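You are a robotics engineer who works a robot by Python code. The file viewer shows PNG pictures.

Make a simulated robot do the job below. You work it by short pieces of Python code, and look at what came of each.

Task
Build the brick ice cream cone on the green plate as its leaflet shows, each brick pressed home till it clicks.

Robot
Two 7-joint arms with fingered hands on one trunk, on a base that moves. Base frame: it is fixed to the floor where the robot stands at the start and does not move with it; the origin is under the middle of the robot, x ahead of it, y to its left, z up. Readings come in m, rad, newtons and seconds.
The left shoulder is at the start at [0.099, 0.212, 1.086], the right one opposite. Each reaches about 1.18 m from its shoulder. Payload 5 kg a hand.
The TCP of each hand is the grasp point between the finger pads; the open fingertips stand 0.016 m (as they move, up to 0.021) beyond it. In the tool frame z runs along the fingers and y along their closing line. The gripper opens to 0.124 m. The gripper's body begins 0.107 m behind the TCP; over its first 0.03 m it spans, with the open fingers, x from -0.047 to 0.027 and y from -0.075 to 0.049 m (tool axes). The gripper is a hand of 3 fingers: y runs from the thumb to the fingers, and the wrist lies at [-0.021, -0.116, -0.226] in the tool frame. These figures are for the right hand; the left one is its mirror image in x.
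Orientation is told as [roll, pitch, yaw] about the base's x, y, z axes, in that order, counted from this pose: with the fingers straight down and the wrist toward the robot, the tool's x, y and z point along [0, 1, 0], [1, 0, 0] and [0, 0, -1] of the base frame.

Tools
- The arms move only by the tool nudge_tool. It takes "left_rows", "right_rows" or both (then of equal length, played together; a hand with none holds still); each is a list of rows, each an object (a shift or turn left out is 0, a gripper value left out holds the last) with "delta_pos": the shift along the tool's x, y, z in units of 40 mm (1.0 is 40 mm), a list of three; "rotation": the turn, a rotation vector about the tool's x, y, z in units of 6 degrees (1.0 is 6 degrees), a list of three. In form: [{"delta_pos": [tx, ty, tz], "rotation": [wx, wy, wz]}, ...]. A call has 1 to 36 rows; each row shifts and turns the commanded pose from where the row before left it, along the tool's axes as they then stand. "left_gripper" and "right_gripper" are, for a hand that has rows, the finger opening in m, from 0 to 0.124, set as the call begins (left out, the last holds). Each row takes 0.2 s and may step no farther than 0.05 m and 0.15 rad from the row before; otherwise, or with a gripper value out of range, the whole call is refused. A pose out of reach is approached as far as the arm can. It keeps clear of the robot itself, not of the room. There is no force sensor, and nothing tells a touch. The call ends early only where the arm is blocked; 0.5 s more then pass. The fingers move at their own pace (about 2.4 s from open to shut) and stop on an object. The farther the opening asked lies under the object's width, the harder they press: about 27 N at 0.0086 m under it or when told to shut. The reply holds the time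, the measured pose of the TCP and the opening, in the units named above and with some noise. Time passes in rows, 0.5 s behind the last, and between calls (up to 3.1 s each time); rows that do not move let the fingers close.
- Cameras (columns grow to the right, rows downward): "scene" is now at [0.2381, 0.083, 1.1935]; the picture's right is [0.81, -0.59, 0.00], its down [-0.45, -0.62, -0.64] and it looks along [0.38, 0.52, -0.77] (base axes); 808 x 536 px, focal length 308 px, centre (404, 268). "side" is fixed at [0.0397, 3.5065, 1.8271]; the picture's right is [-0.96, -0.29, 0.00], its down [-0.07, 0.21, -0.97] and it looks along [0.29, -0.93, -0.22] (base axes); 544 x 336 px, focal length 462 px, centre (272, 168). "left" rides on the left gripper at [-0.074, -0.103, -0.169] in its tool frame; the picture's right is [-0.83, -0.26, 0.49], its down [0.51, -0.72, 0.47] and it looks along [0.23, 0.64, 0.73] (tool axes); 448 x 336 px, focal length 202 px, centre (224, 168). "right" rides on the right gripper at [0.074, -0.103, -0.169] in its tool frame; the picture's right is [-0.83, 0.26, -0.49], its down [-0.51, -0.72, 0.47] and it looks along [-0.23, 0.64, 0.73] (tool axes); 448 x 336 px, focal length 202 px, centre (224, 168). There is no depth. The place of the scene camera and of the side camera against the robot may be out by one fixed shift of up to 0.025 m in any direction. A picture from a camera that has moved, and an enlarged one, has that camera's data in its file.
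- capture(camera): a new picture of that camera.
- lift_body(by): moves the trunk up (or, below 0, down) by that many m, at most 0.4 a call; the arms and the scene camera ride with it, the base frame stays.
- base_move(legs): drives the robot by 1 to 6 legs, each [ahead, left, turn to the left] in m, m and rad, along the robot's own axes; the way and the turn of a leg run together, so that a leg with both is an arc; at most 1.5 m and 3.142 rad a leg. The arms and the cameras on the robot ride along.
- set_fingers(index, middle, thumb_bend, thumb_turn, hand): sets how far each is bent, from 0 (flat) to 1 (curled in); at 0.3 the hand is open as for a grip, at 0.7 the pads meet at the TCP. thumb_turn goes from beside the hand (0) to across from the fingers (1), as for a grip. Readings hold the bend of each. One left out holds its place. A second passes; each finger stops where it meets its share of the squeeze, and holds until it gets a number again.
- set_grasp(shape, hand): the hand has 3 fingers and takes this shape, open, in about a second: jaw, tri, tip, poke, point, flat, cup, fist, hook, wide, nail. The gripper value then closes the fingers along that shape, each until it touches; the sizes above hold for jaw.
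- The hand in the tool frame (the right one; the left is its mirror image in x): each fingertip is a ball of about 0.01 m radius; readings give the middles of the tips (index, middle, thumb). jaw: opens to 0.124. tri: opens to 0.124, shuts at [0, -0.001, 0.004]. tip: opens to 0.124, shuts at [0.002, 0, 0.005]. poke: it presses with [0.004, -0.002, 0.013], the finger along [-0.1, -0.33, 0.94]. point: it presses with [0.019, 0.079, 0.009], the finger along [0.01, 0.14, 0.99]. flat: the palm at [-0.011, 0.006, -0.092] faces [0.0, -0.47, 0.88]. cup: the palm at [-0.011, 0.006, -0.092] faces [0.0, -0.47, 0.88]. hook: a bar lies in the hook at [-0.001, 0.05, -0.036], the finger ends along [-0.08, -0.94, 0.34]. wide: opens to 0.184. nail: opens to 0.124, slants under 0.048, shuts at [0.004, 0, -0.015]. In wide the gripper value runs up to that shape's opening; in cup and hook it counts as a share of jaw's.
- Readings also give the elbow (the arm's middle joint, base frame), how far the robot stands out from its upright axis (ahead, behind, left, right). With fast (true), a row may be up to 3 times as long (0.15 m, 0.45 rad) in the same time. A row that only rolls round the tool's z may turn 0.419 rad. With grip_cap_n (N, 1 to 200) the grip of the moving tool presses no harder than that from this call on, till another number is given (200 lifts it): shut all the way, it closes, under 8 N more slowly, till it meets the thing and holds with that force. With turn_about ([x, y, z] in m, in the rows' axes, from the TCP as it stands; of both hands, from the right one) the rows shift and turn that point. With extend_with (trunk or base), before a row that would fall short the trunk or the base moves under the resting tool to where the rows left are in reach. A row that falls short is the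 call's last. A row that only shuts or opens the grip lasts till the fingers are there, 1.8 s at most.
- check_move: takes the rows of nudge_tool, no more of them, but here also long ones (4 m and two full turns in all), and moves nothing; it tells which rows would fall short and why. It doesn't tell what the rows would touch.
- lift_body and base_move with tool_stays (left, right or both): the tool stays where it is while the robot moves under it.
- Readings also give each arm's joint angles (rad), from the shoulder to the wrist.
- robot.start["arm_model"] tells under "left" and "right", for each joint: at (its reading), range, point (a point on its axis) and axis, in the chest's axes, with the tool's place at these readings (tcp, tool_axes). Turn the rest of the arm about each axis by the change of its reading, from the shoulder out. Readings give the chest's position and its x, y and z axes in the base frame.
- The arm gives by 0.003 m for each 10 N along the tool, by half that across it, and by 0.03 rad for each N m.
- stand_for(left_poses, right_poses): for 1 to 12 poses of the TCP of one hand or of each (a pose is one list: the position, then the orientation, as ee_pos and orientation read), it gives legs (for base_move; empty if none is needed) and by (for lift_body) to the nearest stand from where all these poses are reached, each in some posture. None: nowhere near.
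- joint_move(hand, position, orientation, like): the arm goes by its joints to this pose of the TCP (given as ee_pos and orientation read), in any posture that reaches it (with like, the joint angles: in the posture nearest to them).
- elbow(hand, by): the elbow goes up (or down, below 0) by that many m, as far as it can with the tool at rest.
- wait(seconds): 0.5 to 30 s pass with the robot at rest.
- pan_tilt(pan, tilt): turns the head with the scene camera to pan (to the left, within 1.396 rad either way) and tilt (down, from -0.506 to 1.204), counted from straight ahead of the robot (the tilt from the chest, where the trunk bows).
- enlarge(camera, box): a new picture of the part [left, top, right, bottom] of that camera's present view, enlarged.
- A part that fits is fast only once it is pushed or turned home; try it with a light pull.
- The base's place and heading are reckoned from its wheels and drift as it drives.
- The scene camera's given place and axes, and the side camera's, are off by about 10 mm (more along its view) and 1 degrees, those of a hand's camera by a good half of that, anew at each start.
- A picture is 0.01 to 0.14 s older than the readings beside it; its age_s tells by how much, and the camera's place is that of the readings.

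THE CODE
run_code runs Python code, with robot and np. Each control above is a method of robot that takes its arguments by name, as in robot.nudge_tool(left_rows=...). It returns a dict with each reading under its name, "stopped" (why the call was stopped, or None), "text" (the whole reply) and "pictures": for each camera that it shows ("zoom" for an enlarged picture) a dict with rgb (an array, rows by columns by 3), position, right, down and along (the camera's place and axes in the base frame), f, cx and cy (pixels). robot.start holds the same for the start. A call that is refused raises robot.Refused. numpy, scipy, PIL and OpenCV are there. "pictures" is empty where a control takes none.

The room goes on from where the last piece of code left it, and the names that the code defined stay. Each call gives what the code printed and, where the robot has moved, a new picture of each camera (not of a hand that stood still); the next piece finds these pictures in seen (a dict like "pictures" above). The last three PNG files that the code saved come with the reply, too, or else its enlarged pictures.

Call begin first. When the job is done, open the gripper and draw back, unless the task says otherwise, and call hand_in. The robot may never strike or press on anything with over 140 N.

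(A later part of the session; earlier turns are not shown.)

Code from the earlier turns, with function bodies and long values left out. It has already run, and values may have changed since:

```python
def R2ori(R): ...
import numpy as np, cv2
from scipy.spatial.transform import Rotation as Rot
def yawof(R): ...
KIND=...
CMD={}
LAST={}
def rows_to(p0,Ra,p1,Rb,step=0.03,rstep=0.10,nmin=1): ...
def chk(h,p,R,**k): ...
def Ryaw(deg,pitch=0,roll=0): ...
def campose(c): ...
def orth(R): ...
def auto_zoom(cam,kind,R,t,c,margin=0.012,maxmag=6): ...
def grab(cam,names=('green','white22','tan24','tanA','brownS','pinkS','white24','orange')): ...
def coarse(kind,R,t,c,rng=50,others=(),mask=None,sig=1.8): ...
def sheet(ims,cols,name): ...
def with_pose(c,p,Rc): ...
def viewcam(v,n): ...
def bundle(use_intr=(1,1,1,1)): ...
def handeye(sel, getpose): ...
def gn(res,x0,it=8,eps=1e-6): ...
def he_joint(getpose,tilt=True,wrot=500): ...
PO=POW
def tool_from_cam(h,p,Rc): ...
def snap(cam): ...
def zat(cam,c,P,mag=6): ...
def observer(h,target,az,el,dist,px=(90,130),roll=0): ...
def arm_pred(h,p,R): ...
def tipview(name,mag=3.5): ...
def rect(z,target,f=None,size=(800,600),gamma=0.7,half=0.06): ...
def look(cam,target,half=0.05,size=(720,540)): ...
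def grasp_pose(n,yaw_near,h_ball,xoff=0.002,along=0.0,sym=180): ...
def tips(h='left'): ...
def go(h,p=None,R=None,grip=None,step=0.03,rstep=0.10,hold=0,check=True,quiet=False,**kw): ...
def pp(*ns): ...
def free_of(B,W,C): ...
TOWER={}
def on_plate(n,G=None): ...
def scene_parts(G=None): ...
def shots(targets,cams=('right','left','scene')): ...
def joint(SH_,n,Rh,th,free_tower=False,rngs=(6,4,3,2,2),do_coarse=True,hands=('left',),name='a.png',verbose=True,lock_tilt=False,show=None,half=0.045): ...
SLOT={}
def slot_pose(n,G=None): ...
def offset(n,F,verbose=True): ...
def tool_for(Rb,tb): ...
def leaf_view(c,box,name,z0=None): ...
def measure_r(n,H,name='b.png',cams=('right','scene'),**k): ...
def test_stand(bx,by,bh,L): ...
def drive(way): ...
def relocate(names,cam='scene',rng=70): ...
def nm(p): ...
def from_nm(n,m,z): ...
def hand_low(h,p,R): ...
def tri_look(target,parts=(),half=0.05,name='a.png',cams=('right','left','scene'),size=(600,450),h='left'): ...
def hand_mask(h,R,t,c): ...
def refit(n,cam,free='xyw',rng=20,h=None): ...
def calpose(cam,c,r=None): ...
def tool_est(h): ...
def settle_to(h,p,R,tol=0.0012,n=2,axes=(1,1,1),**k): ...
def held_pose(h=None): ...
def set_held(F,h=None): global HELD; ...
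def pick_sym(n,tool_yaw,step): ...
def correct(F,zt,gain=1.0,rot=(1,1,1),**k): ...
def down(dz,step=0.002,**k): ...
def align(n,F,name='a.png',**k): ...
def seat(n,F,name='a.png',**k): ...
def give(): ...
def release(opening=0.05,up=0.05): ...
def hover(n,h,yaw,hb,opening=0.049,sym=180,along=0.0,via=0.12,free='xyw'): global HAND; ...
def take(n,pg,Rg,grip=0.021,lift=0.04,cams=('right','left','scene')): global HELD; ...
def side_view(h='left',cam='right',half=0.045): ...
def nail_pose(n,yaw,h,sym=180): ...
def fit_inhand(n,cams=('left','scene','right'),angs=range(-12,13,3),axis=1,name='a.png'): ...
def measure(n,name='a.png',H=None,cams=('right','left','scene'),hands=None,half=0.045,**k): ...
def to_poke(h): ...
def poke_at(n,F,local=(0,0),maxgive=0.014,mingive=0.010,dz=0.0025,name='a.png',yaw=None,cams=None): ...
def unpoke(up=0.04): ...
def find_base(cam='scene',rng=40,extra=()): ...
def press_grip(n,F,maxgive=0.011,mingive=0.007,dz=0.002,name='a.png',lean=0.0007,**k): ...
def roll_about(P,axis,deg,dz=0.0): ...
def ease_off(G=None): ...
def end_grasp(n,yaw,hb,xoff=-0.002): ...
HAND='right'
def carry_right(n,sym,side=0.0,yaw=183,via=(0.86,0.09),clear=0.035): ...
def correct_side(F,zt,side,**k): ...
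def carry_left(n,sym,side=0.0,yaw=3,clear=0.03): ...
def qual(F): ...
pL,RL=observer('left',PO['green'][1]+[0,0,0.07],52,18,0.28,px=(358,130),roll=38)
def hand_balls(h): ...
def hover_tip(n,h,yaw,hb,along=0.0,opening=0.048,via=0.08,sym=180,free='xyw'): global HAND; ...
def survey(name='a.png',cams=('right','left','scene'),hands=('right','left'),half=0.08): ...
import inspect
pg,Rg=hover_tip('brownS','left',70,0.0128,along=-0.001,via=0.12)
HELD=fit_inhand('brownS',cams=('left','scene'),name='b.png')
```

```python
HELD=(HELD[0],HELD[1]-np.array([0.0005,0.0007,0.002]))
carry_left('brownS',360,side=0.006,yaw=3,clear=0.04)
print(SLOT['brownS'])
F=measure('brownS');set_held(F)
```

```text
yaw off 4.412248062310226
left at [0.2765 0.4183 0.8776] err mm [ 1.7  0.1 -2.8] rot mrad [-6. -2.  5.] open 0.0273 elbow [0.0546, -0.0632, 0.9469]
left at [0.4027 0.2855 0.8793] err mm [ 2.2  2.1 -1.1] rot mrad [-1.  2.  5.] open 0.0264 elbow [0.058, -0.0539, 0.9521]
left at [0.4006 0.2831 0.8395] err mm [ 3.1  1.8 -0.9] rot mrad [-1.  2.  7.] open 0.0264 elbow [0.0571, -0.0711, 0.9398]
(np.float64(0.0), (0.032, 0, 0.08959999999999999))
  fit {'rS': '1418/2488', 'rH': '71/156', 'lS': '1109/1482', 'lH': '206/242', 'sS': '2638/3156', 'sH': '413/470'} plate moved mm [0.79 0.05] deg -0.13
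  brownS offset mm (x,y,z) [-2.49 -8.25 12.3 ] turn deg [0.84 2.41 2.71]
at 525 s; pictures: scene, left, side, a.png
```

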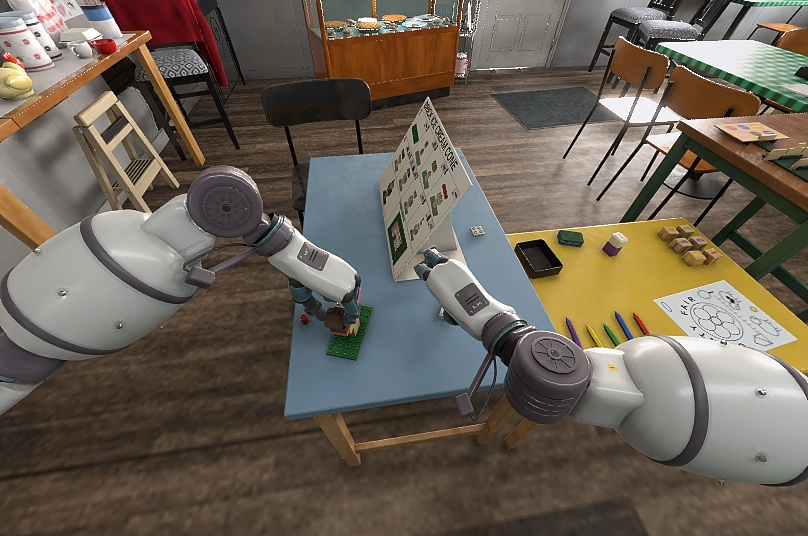

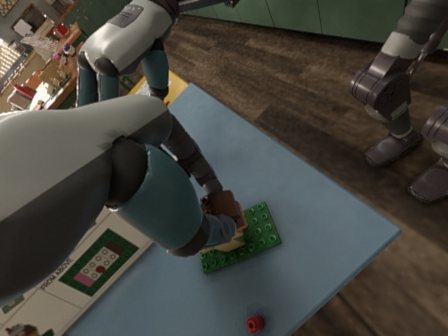

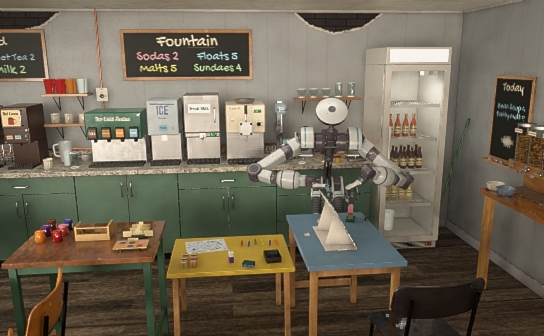

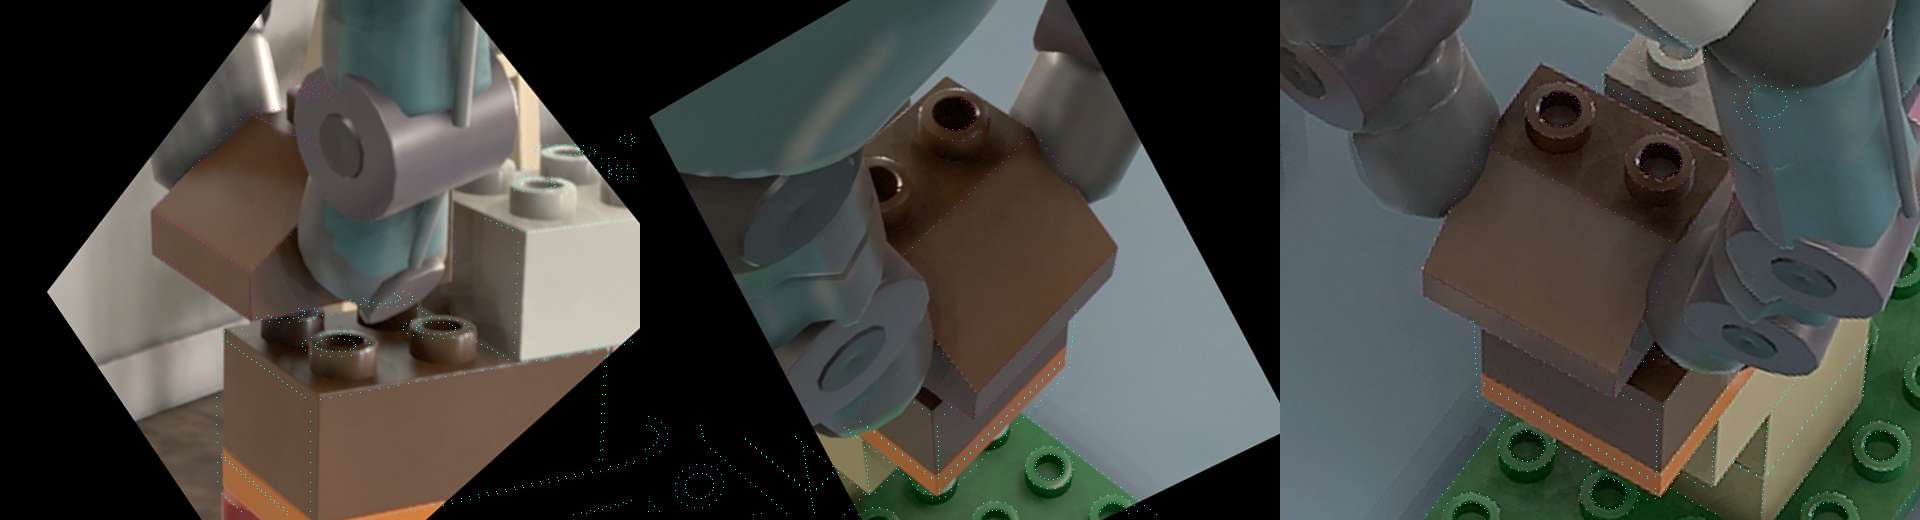

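```python
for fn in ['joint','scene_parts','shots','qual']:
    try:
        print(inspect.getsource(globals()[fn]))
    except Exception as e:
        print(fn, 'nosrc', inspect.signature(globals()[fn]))
import dis
dis.dis(scene_parts); dis.dis(slot_pose)
print(TOWER)
```

```text
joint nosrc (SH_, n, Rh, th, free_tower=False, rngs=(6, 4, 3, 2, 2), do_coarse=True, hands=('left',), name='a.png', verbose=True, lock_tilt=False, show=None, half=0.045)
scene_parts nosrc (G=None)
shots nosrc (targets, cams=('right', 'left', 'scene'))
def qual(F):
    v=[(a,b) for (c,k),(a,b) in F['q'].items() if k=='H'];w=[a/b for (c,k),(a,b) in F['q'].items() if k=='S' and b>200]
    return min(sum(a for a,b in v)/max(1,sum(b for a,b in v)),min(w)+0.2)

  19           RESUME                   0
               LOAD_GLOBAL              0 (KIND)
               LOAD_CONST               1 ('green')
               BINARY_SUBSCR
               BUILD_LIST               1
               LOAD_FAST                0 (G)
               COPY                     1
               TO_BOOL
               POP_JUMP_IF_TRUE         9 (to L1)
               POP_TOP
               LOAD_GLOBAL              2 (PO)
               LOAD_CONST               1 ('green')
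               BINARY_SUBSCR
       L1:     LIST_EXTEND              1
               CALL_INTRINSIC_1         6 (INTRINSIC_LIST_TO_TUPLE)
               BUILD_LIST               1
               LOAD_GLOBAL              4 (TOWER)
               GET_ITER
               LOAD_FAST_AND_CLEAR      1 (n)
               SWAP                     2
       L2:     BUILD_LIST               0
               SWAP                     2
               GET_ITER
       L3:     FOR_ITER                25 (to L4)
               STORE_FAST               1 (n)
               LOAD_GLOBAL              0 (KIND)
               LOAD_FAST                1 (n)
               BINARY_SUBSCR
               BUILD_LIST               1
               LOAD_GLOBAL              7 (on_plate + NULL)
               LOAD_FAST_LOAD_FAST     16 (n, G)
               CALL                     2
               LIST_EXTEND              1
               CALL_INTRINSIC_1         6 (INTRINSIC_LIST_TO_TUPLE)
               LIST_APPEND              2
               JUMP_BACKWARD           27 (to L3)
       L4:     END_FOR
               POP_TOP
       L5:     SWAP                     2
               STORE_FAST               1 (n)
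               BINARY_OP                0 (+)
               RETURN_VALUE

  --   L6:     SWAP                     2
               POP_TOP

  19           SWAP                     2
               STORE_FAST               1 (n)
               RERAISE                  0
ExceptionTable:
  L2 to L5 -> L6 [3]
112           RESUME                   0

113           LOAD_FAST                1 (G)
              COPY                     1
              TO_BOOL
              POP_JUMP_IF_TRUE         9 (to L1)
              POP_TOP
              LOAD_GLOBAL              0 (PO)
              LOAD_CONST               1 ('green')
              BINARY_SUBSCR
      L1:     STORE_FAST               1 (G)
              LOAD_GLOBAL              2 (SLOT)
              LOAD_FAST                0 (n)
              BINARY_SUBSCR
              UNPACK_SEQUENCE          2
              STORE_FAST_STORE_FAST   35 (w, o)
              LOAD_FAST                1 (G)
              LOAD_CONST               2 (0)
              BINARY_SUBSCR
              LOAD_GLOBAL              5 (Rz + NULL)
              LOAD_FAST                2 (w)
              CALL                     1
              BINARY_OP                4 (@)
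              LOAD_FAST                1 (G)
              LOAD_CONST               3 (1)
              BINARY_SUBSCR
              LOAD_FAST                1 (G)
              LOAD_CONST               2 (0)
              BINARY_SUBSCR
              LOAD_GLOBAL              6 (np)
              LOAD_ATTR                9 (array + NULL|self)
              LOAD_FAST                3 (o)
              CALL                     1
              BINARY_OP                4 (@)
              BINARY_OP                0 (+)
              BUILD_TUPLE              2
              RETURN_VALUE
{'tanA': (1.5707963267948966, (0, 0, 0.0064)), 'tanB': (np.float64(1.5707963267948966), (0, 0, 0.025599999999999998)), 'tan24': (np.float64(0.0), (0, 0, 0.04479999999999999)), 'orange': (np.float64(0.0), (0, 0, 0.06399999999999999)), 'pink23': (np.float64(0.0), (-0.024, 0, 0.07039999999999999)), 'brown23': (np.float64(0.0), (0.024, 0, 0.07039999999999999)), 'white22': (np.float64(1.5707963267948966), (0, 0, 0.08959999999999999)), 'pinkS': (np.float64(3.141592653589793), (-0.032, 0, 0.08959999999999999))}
at 525 s; pictures: none, as the robot has not moved
```

```python
on_plate0=on_plate;slot_pose0=slot_pose
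LEAN=[0.0]
def _lean(n,R,t,G):
    G=G or PO['green'];a=np.radians(LEAN[0])
    if n=='tanA' or a==0: return R,t
    Rl=G[0].T@R;tl=G[0].T@(t-G[1]);sx=0.016*np.sign(a)
    for zj,use in((0.0448,n!='tanB'),(0.0256,True)):
        if use:
            Q=Rot.from_rotvec([0,a/2,0]).as_matrix();P=np.array([sx,0,zj]);Rl=Q@Rl;tl=P+Q@(tl-P)
    return G[0]@Rl,G[1]+G[0]@tl
def on_plate(n,G=None): return _lean(n,*on_plate0(n,G),G)
def slot_pose(n,G=None): return _lean(n,*slot_pose0(n,G),G)
def fit_lean(n,F,vals=(0,-0.4,-0.8,-1.2),hands=None):
    best=None
    for a in vals:
        LEAN[0]=a
        F2=joint(F['S'],n,*(F['H'] if n else (None,None)),name=None,hands=hands or (HAND,),do_coarse=False,verbose=False)
        sc=sum(x for (c,k),(x,y) in F2['q'].items() if k=='S')/sum(y for (c,k),(x,y) in F2['q'].items() if k=='S')
        print('  lean',a,'%.3f'%sc,{c+k:'%.2f'%(x/y) for (c,k),(x,y) in F2['q'].items()})
        if best is None or sc>best[0]: best=(sc,a,F2)
    LEAN[0]=best[1];F2=best[2];F2['S']=F['S']
    if n: F2['d'],F2['rv']=offset(n,F2)
    return F2
F=fit_lean('brownS',F,vals=(0,-0.4,-0.8,-1.2,-1.6))
```

```text
lean 0 0.729 {'rS': '0.58', 'rH': '0.51', 'lS': '0.75', 'lH': '0.87', 'sS': '0.84', 'sH': '0.88'}
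  lean -0.4 0.726 {'rS': '0.57', 'rH': '0.17', 'lS': '0.78', 'lH': '0.86', 'sS': '0.83', 'sH': '0.86'}
  lean -0.8 0.820 {'rS': '0.73', 'rH': '0.49', 'lS': '0.82', 'lH': '0.86', 'sS': '0.89', 'sH': '0.87'}
  lean -1.2 0.853 {'rS': '0.77', 'rH': '0.46', 'lS': '0.88', 'lH': '0.86', 'sS': '0.90', 'sH': '0.87'}
  lean -1.6 0.840 {'rS': '0.74', 'rH': '0.45', 'lS': '0.90', 'lH': '0.87', 'sS': '0.90', 'sH': '0.86'}
  brownS offset mm (x,y,z) [-2.63 -9.58 11.93] turn deg [2.17 2.88 2.79]
at 525 s; pictures: none, as the robot has not moved
```

```python
LEAN[0]=-1.3
F=measure('brownS');set_held(F);PO['green']=F['G']
correct_side(F,0.010,0.004,quiet=True);F=measure('brownS');set_held(F)
correct_side(F,0.0072,0.002,quiet=True);F=measure('brownS');set_held(F)
```

```text
fit {'rS': '1862/2430', 'rH': '71/148', 'lS': '1365/1536', 'lH': '205/234', 'sS': '2791/3104', 'sH': '418/474'} plate moved mm [0.18 0.28] deg 0.03
  brownS offset mm (x,y,z) [-2.58 -9.62 11.88] turn deg [2.15 2.74 2.71]
  fit {'rS': '1856/2395', 'rH': '95/165', 'lS': '1517/1781', 'lH': '180/211', 'sS': '2796/3006', 'sH': '398/466'} plate moved mm [-0.01 -0.43] deg 0.07
  brownS offset mm (x,y,z) [-0.37 -3.12 10.26] turn deg [-0.52 -0.57 -0.17]
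  fit {'rS': '1709/2187', 'rH': '85/177', 'lS': '1480/1709', 'lH': '171/247', 'sS': '2688/2968', 'sH': '402/470'} plate moved mm [ 0.39 -0.2 ] deg 0.04
  brownS offset mm (x,y,z) [-0.3  -2.28  5.99] turn deg [ 0.63  0.92 -1.  ]
at 527 s; pictures: scene, left, side, a.png
```

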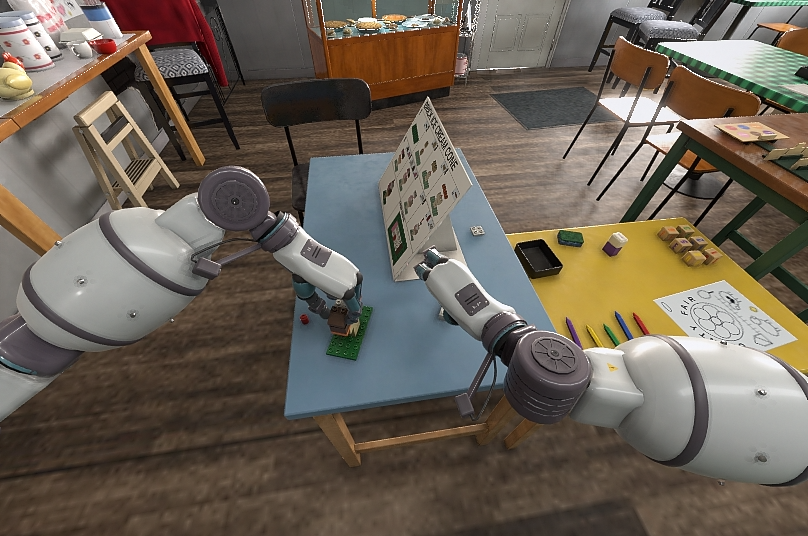

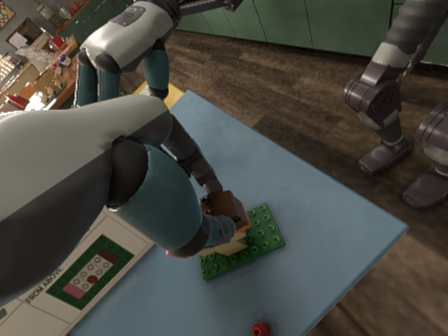

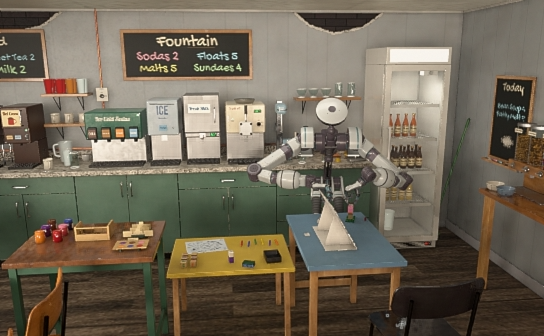

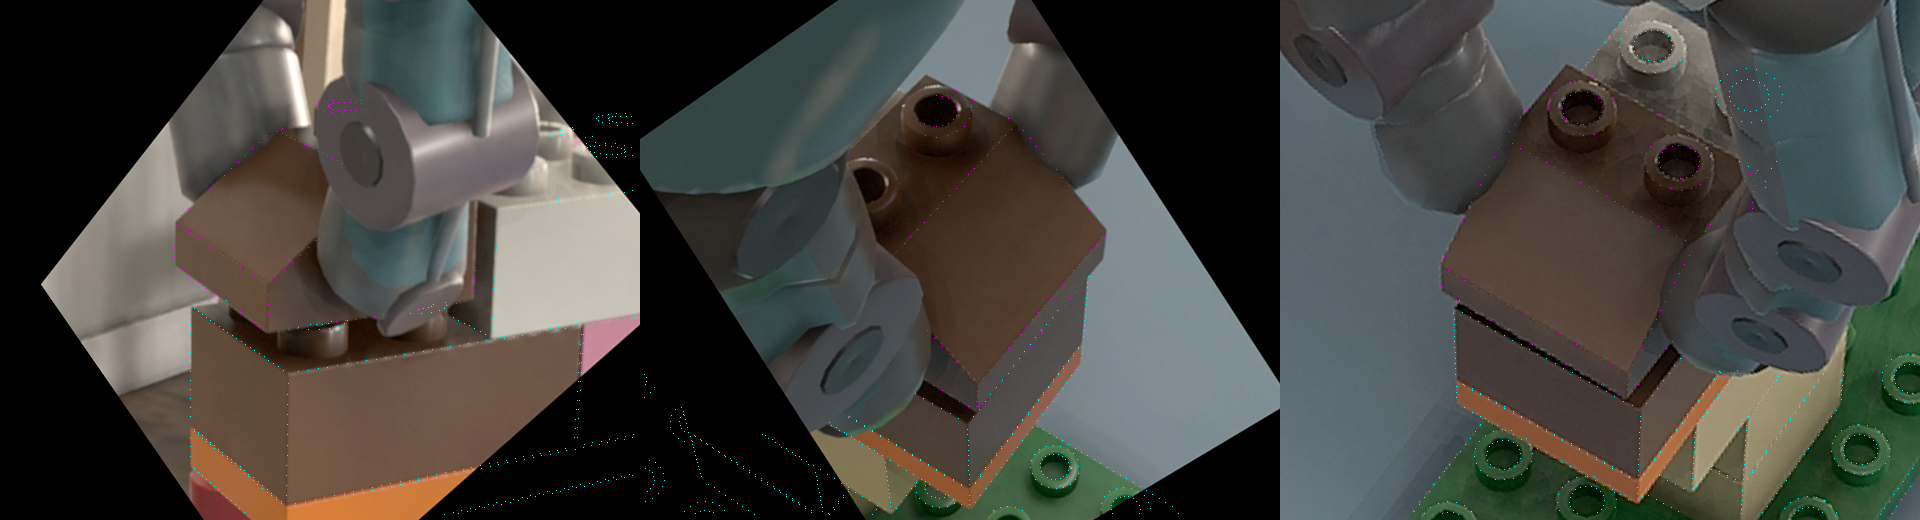

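```python
correct_side(F,0.0058,0.0007,gain=0.7,quiet=True);F=measure('brownS');set_held(F)
F=align('brownS',F)
```

```text
fit {'rS': '1734/2170', 'rH': '79/180', 'lS': '1495/1707', 'lH': '178/226', 'sS': '2734/2940', 'sH': '400/470'} plate moved mm [-0.12 -0.21] deg -0.00
  brownS offset mm (x,y,z) [ 0.32 -0.32  5.98] turn deg [-0.06  0.34  0.07]
  fit {'rS': '1697/2160', 'rH': '81/192', 'lS': '1465/1673', 'lH': '202/251', 'sS': '2744/2950', 'sH': '394/464'} plate moved mm [-0.09  0.54] deg 0.03
  brownS offset mm (x,y,z) [ 0.42 -0.43  5.05] turn deg [-0.03  0.41  0.05]
  fit {'rS': '1725/2166', 'rH': '88/184', 'lS': '1430/1663', 'lH': '182/228', 'sS': '2746/2964', 'sH': '396/460'} plate moved mm [-0.34  0.29] deg -0.01
  brownS offset mm (x,y,z) [0.17 0.33 5.1 ] turn deg [-0.24  0.41  0.15]
at 529 s; pictures: scene, side, a.png
```

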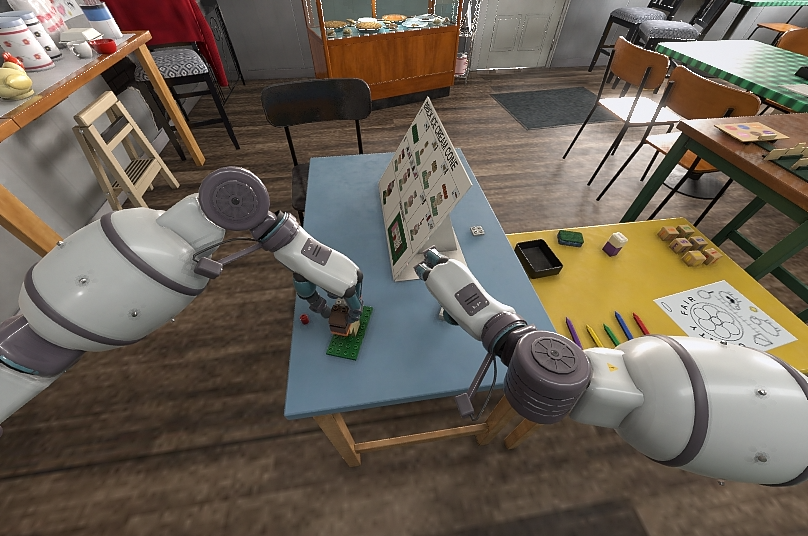

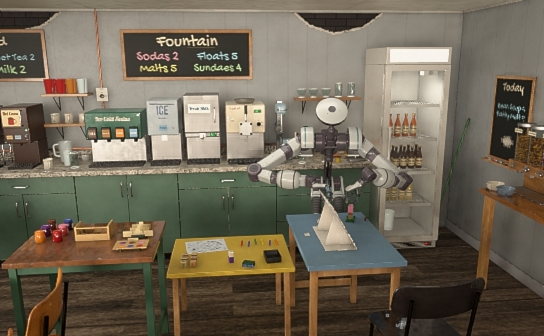

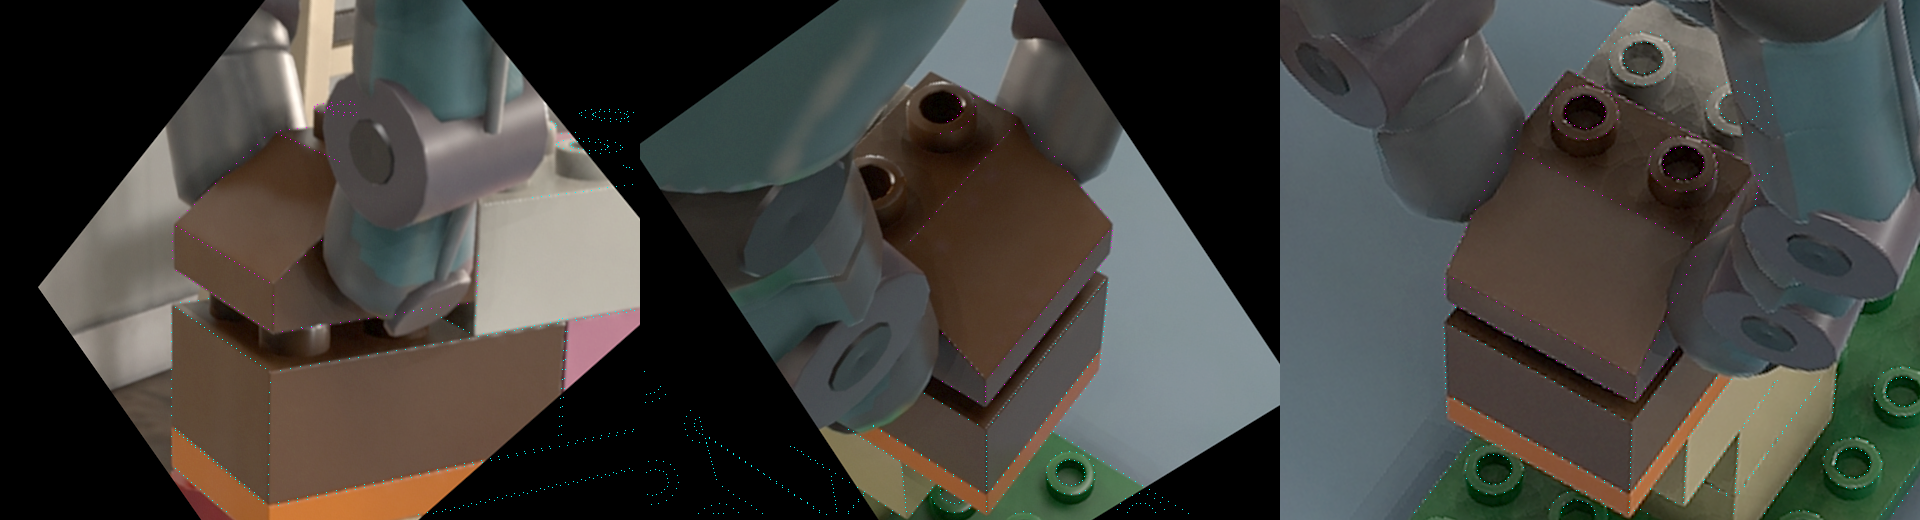

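```python
F=seat('brownS',F)
print('give',give())
F=fit_lean('brownS',F,vals=(-0.6,-1.0,-1.3,-1.6))
```

```text
left at [0.4021 0.2938 0.8324] err mm [ 2.6  3.5 -0.4] rot mrad [-3.  5. 10.] open 0.0265 elbow [0.0637, -0.0631, 0.9313]
  fit {'rS': '1699/2138', 'rH': '89/195', 'lS': '1471/1688', 'lH': '195/248', 'sS': '2723/2958', 'sH': '409/468'} plate moved mm [-0.28  0.53] deg -0.12
  brownS offset mm (x,y,z) [-0.04  0.01  3.56] turn deg [-0.05  0.3   0.14]
left at [0.4021 0.2938 0.832 ] err mm [2.6 3.5 0.2] rot mrad [-3.  5. 10.] open 0.0264 elbow [0.0637, -0.0631, 0.9313]
  fit {'rS': '1691/2146', 'rH': '84/196', 'lS': '1480/1692', 'lH': '193/248', 'sS': '2733/2962', 'sH': '406/468'} plate moved mm [-0.32  0.49] deg -0.11
  brownS offset mm (x,y,z) [-0.06 -0.01  3.25] turn deg [-0.24  0.39  0.19]
  seated
give -0.000774708801916546
  lean -0.6 0.769 {'rS': '0.62', 'rH': '0.45', 'lS': '0.73', 'lH': '0.76', 'sS': '0.90', 'sH': '0.83'}
  lean -1.0 0.865 {'rS': '0.79', 'rH': '0.45', 'lS': '0.85', 'lH': '0.78', 'sS': '0.93', 'sH': '0.84'}
  lean -1.3 0.868 {'rS': '0.79', 'rH': '0.43', 'lS': '0.87', 'lH': '0.78', 'sS': '0.92', 'sH': '0.87'}
  lean -1.6 0.849 {'rS': '0.75', 'rH': '0.44', 'lS': '0.86', 'lH': '0.83', 'sS': '0.91', 'sH': '0.84'}
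  brownS offset mm (x,y,z) [-0.06 -0.01  3.25] turn deg [-0.23  0.39  0.19]
at 530 s; pictures: scene, side, a.png
```

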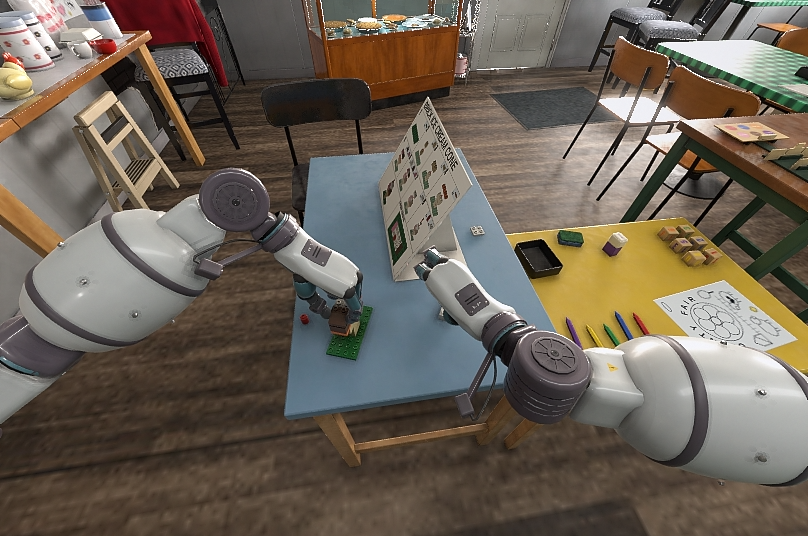

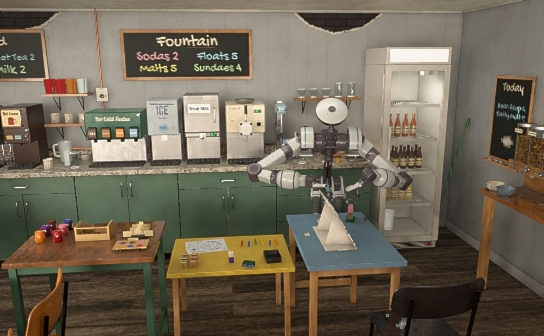

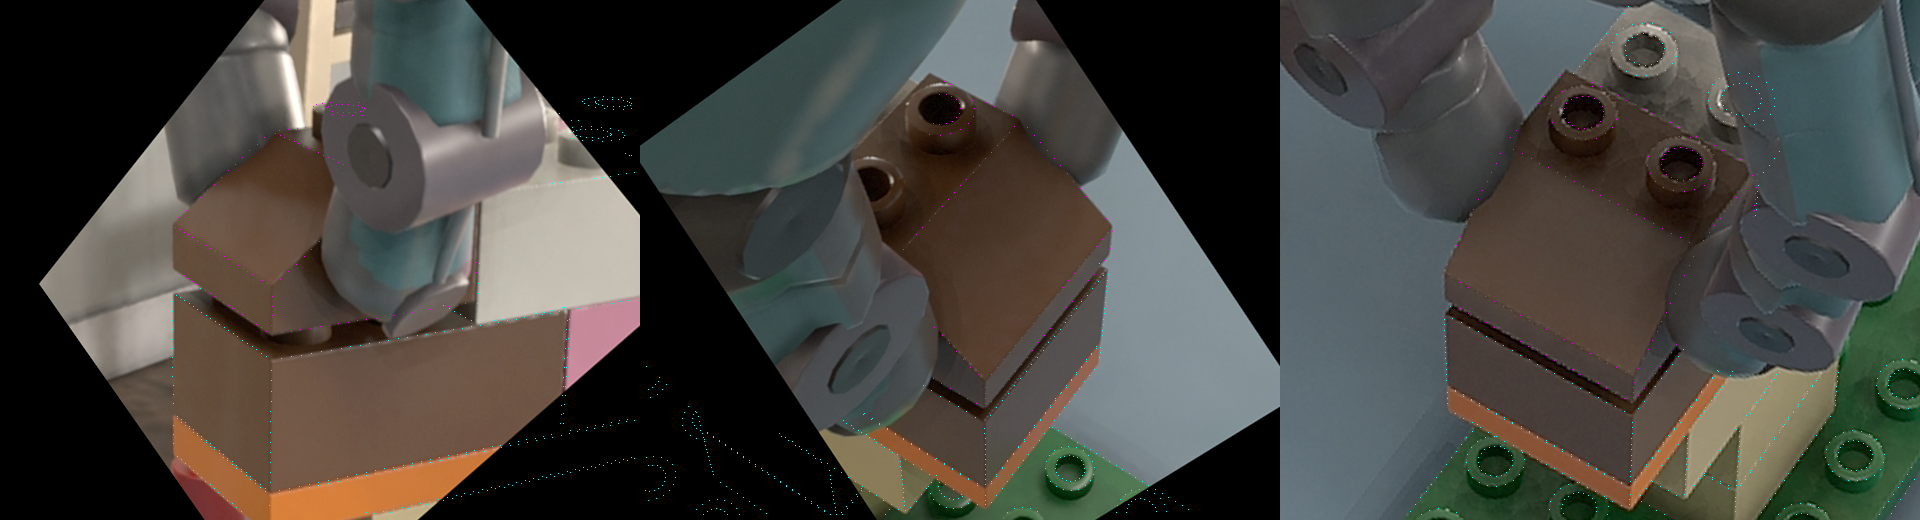

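```python
def lean_est(n,F,hands=None):
    a0=LEAN[0];rs=[]
    for a in (a0-0.35,a0,a0+0.35,a0+0.7):
        LEAN[0]=round(a,2)
        F2=joint(F['S'],n,*(F['H'] if n else (None,None)),name=None,hands=hands or (HAND,),do_coarse=False,verbose=False,rngs=(4,3,2))
        sc=sum(x for (c,k),(x,y) in F2['q'].items() if k=='S')/sum(y for (c,k),(x,y) in F2['q'].items() if k=='S')
        rs.append((sc,LEAN[0],F2))
    sc,a,F2=max(rs,key=lambda r:r[0]);LEAN[0]=a;F2['S']=F['S']
    print('   lean',[(r[1],round(r[0],3)) for r in rs])
    if n: F2['d'],F2['rv']=offset(n,F2)
    return F2
z0=HELD[1][2]
for i in range(4):
    down(0.0015,quiet=True);F=measure('brownS',verbose=False);F=lean_est('brownS',F);set_held(F)
    e=tool_est(HAND)[0]-CMD[HAND][0]
    print('   hand-cmd',(e*1000).round(1),'slip %.1f'%((z0-HELD[1][2])*1000),'plate',((F['G'][1]-PO['green'][1])[:2]*1000).round(1))
    if np.linalg.norm(F['d'][:2])>0.0009 or np.abs(F['rv']).max()>0.05: break
```

```text
brownS offset mm (x,y,z) [-0.1  -0.21  3.03] turn deg [-0.77  0.4   0.48]
   lean [(-1.65, 0.769), (-1.3, 0.845), (-0.95, 0.867), (-0.6, 0.848)]
  brownS offset mm (x,y,z) [-0.1  -0.05  3.11] turn deg [-0.64  0.38  0.36]
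   hand-cmd [ 2.4  2.4 -0.5] slip 0.4 plate [-0.3  0. ]
  brownS offset mm (x,y,z) [-0.16 -0.36  2.71] turn deg [-1.33  0.23  0.5 ]
   lean [(-1.3, 0.611), (-0.95, 0.704), (-0.6, 0.81), (-0.25, 0.842)]
  brownS offset mm (x,y,z) [-0.12 -0.11  2.98] turn deg [-1.31  0.18  0.3 ]
   hand-cmd [2.  2.5 0.9] slip 0.0 plate [-0.3  0.3]
  brownS offset mm (x,y,z) [-0.08 -0.15  2.58] turn deg [-1.69  0.1   0.38]
   lean [(-0.6, 0.79), (-0.25, 0.846), (0.1, 0.854), (0.45, 0.847)]
  brownS offset mm (x,y,z) [-0.06  0.01  2.7 ] turn deg [-1.43  0.11  0.28]
   hand-cmd [2.1 2.7 1.9] slip 0.1 plate [-0.1  0.8]
  brownS offset mm (x,y,z) [ 0.   -0.15  2.53] turn deg [-1.36 -0.19  0.21]
   lean [(-0.25, 0.795), (0.1, 0.842), (0.45, 0.866), (0.8, 0.858)]
  brownS offset mm (x,y,z) [-0.02 -0.02  2.61] turn deg [-1.39 -0.15  0.15]
   hand-cmd [2.6 2.5 3.4] slip 0.3 plate [0.  0.8]
at 532 s; pictures: scene, side, a.png
```

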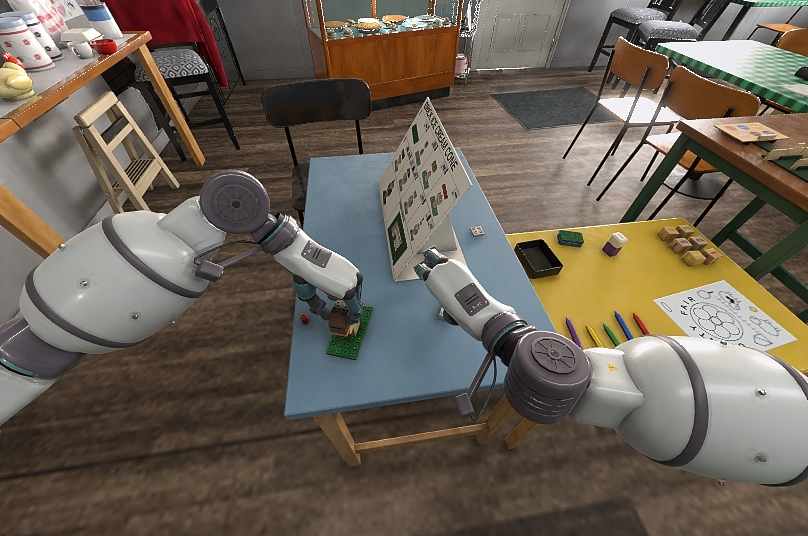

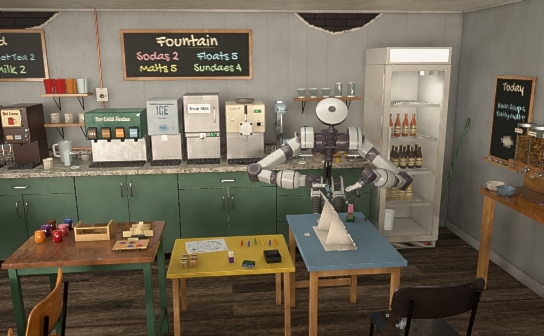

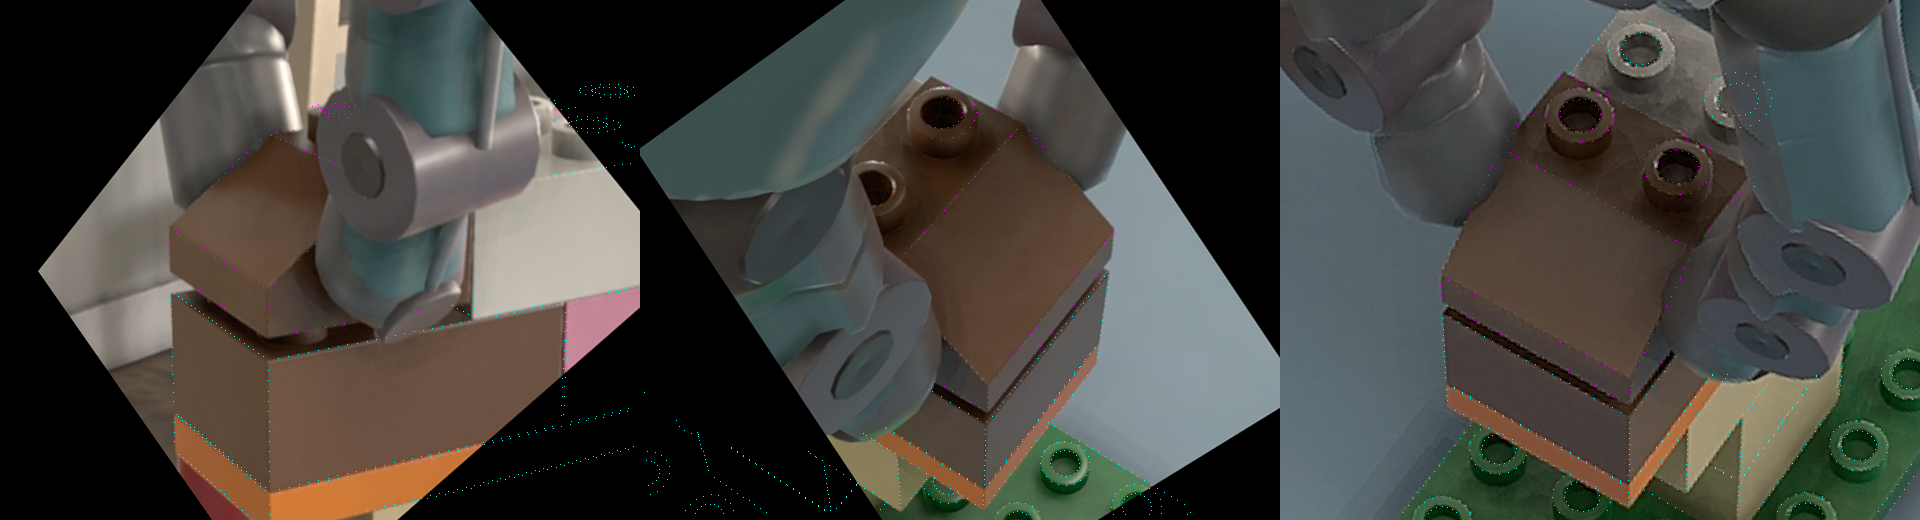

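```python
roll_about(F['H'][1],[1,0,0],1.0)
for i in range(4):
    down(0.0015,quiet=True);F=measure('brownS',verbose=False);F=lean_est('brownS',F);set_held(F)
    e=tool_est(HAND)[0]-CMD[HAND][0]
    print('   hand-cmd',(e*1000).round(1),'slip %.1f'%((z0-HELD[1][2])*1000),'plate',((F['G'][1]-PO['green'][1])[:2]*1000).round(1))
    if np.linalg.norm(F['d'][:2])>0.0009 or np.abs(F['rv']).max()>0.05 or LEAN[0]>1.5 or e[2]>0.007 or F['d'][2]<0.0002: break
```

```text
brownS offset mm (x,y,z) [-0.02  0.05  1.28] turn deg [-1.44 -0.74  0.05]
   lean [(0.1, 0.835), (0.45, 0.854), (0.8, 0.85), (1.15, 0.809)]
  brownS offset mm (x,y,z) [-0.01  0.05  1.26] turn deg [-1.43 -0.75  0.06]
   hand-cmd [3.4 2.5 2. ] slip 0.8 plate [0.2 0.7]
  brownS offset mm (x,y,z) [0.03 0.03 0.3 ] turn deg [-1.21 -0.86  0.21]
   lean [(0.1, 0.83), (0.45, 0.854), (0.8, 0.857), (1.15, 0.825)]
  brownS offset mm (x,y,z) [0.01 0.15 0.3 ] turn deg [-1.34 -0.87  0.15]
   hand-cmd [3.5 2.5 3.1] slip 0.7 plate [0.5 0.9]
  brownS offset mm (x,y,z) [0.02 0.28 0.1 ] turn deg [ 0.19 -0.85  0.07]
   lean [(0.45, 0.847), (0.8, 0.848), (1.15, 0.823), (1.5, 0.78)]
  brownS offset mm (x,y,z) [0.02 0.28 0.12] turn deg [ 0.19 -0.83  0.08]
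   hand-cmd [3.5 2.6 4.2] slip 0.8 plate [0.5 0.9]
at 535 s; pictures: scene, left, side, a.png
```

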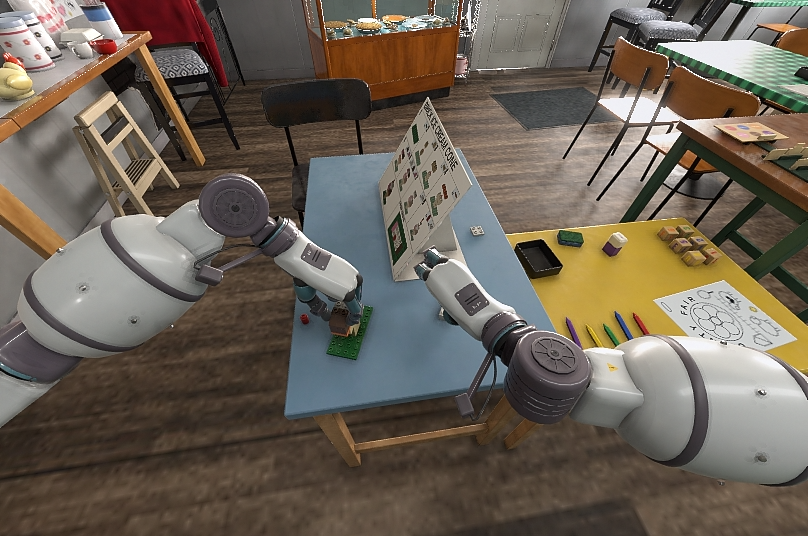

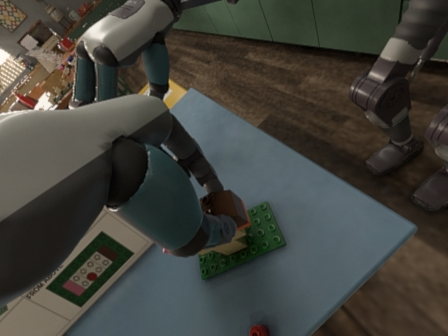

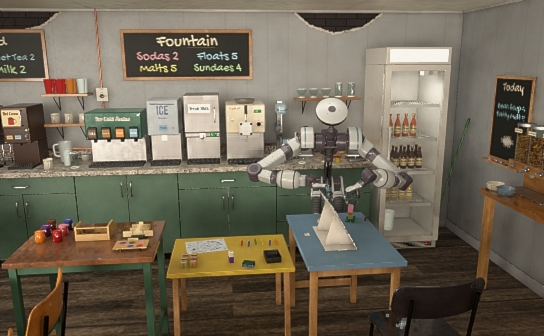

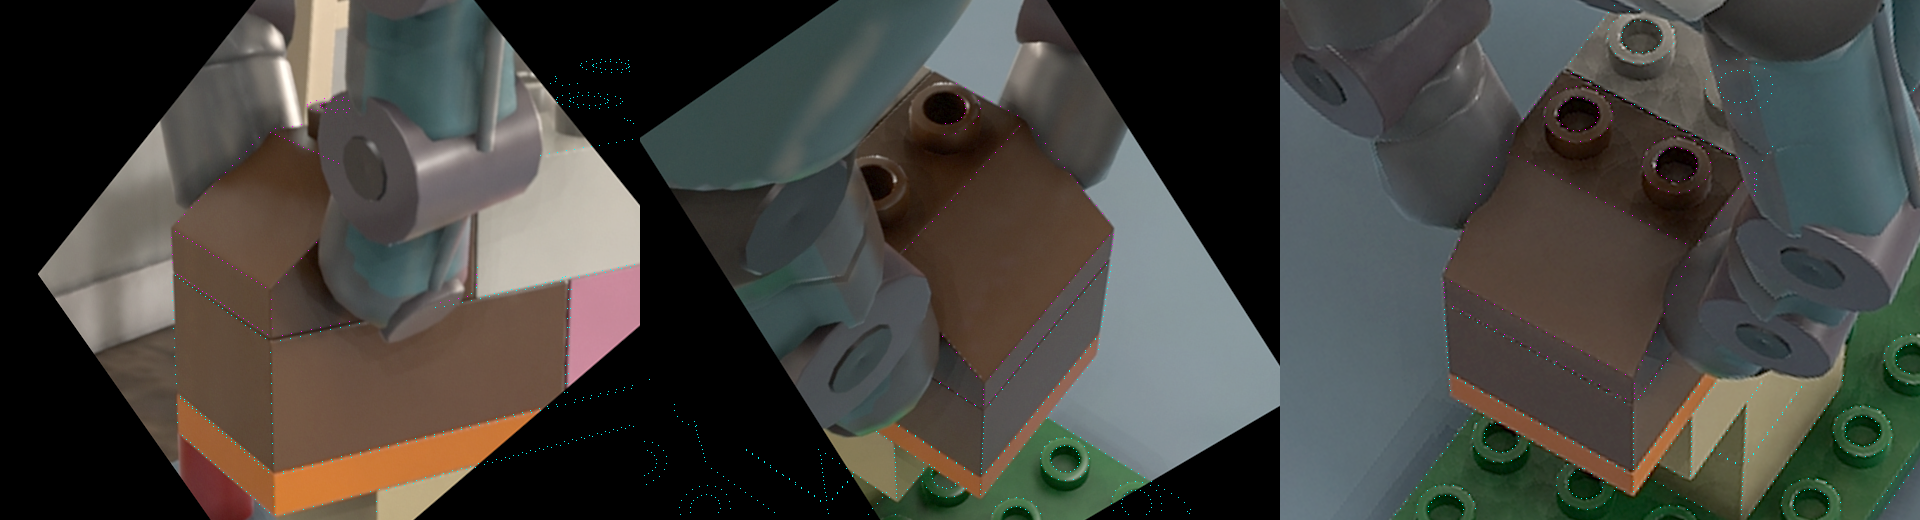

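```python
roll_about(F['H'][1],[0,1,0],1.0,dz=0.001)
F=measure('brownS',verbose=False);F=lean_est('brownS',F);set_held(F)
e=tool_est(HAND)[0]-CMD[HAND][0]
print('   hand-cmd',(e*1000).round(1),'slip %.1f'%((z0-HELD[1][2])*1000),'plate',((F['G'][1]-PO['green'][1])[:2]*1000).round(1))
```

```text
brownS offset mm (x,y,z) [-0.01  0.24 -0.18] turn deg [0.2  0.08 0.42]
   lean [(0.45, 0.835), (0.8, 0.846), (1.15, 0.839), (1.5, 0.798)]
  brownS offset mm (x,y,z) [ 0.04  0.2  -0.14] turn deg [ 0.01 -0.25  0.27]
   hand-cmd [3.1 1.9 4.5] slip 1.1 plate [0.2 0.7]
at 536 s; pictures: scene, side, a.png
```

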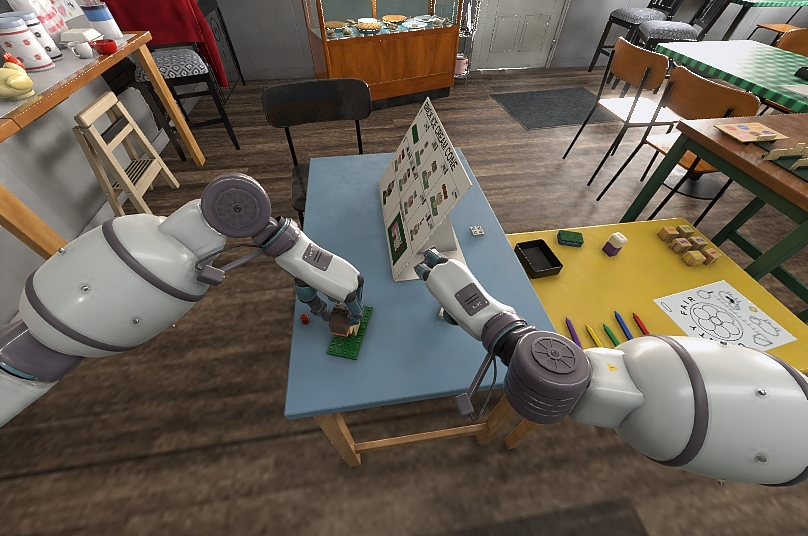

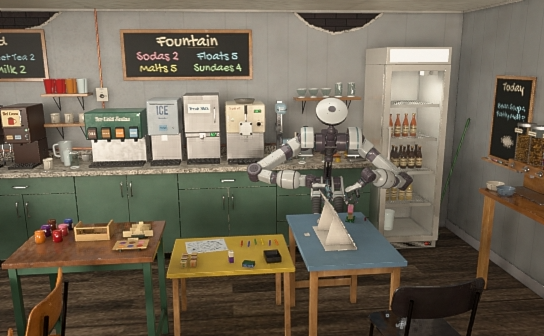

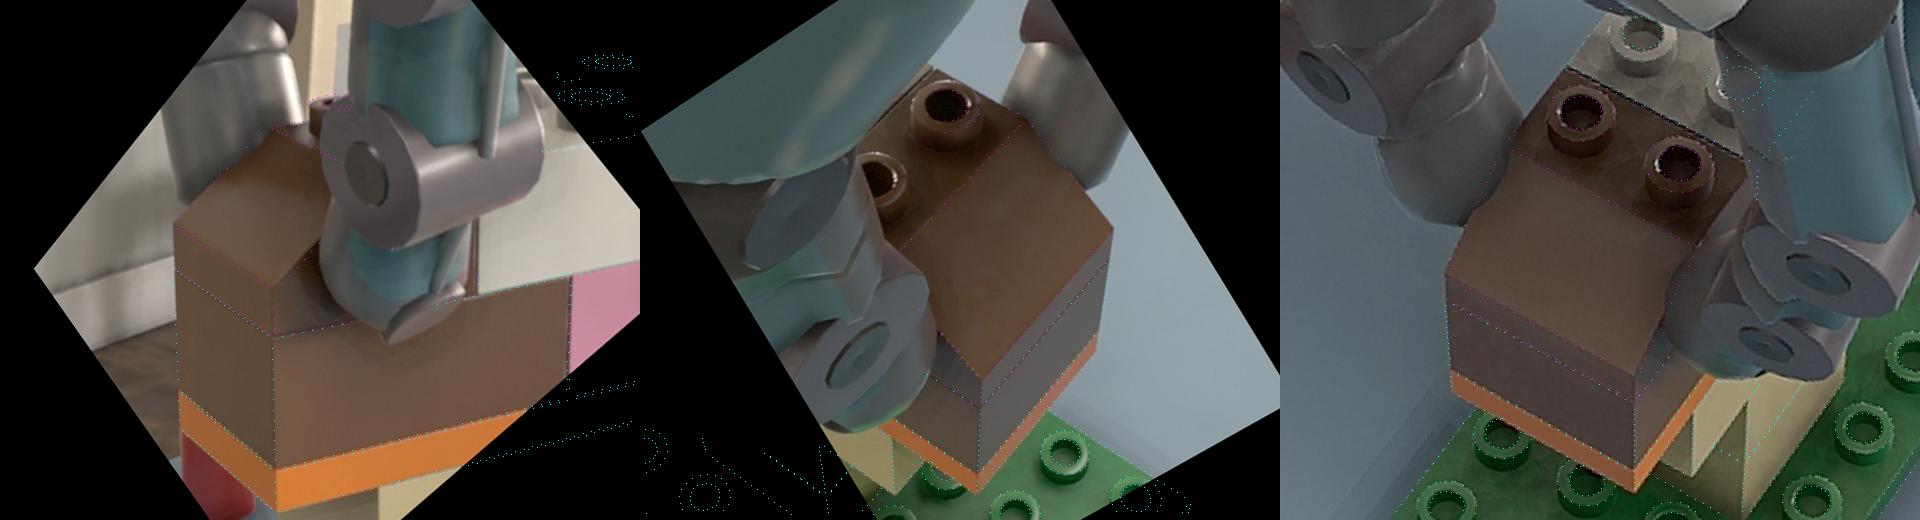

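```python
PO['green']=F['G'];TOWER['brownS']=SLOT['brownS']
release(0.05,0.06)
LAST['r']=robot.set_grasp(shape='jaw',hand='left')
go('left',np.array([0.30,0.33,0.95]),Ryaw(30),grip=0.03)
go('left',pL+[0,0,0.06],RL);go('left',pL,RL,hold=2)
LEAN[0]=0.0
find_base();out=survey()
```

```text
left at [0.4038 0.2939 0.8813] err mm [ 4.   3.9 -2.7] rot mrad [-0. -1.  8.] open 0.0503 elbow [0.0582, -0.0452, 0.948]
left at [0.3013 0.3323 0.9479] err mm [ 1.3  2.3 -2.1] rot mrad [-9.  6.  6.] open 0.0428 elbow [0.0258, -0.0773, 0.9955]
left at [0.226  0.3221 0.9047] err mm [ 1.   0.8 -0.7] rot mrad [ 1.  1. 10.] open 0.0305 elbow [0.062, -0.3356, 0.9458]
left at [0.2263 0.3232 0.8458] err mm [1.3 1.9 0.4] rot mrad [ 1.  1. 10.] open 0.0305 elbow [0.0578, -0.3344, 0.957]
  base moved [-0.3  0.2  0. ] deg -0.07 [(1016, 1062, 0.22)]
  fit {'rS': '4387/6412', 'lS': '4992/6356', 'sS': '8214/9751'} plate moved mm [ 1.05 -0.51] deg 0.04
  tanA     mm [-0.07 -0.07 -0.09] deg [ 0.06  0.46 -0.03]
  tanB     mm [0.04 0.28 0.06] deg [ 0.53  0.3  -0.38]
  tan24    mm [ 0.22 -0.04  0.36] deg [0.28 0.92 0.15]
  orange   mm [ 0.35 -0.14  0.34] deg [0.03 0.67 0.16]
  pink23   mm [ 0.66 -0.14  0.39] deg [0.2  0.39 0.26]
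  brown23  mm [ 0.27 -0.06 -0.17] deg [0.02 0.92 0.05]
  white22  mm [ 0.85 -0.13  0.13] deg [-0.41  0.82  0.15]
  pinkS    mm [ 0.79 -0.15  0.8 ] deg [-0.11  1.57  0.55]
  brownS   mm [ 0.59  0.06 -0.19] deg [ 0.33  0.59 -0.26]
  inliers 0.9
at 546 s; pictures: scene, left, side, a.png
```

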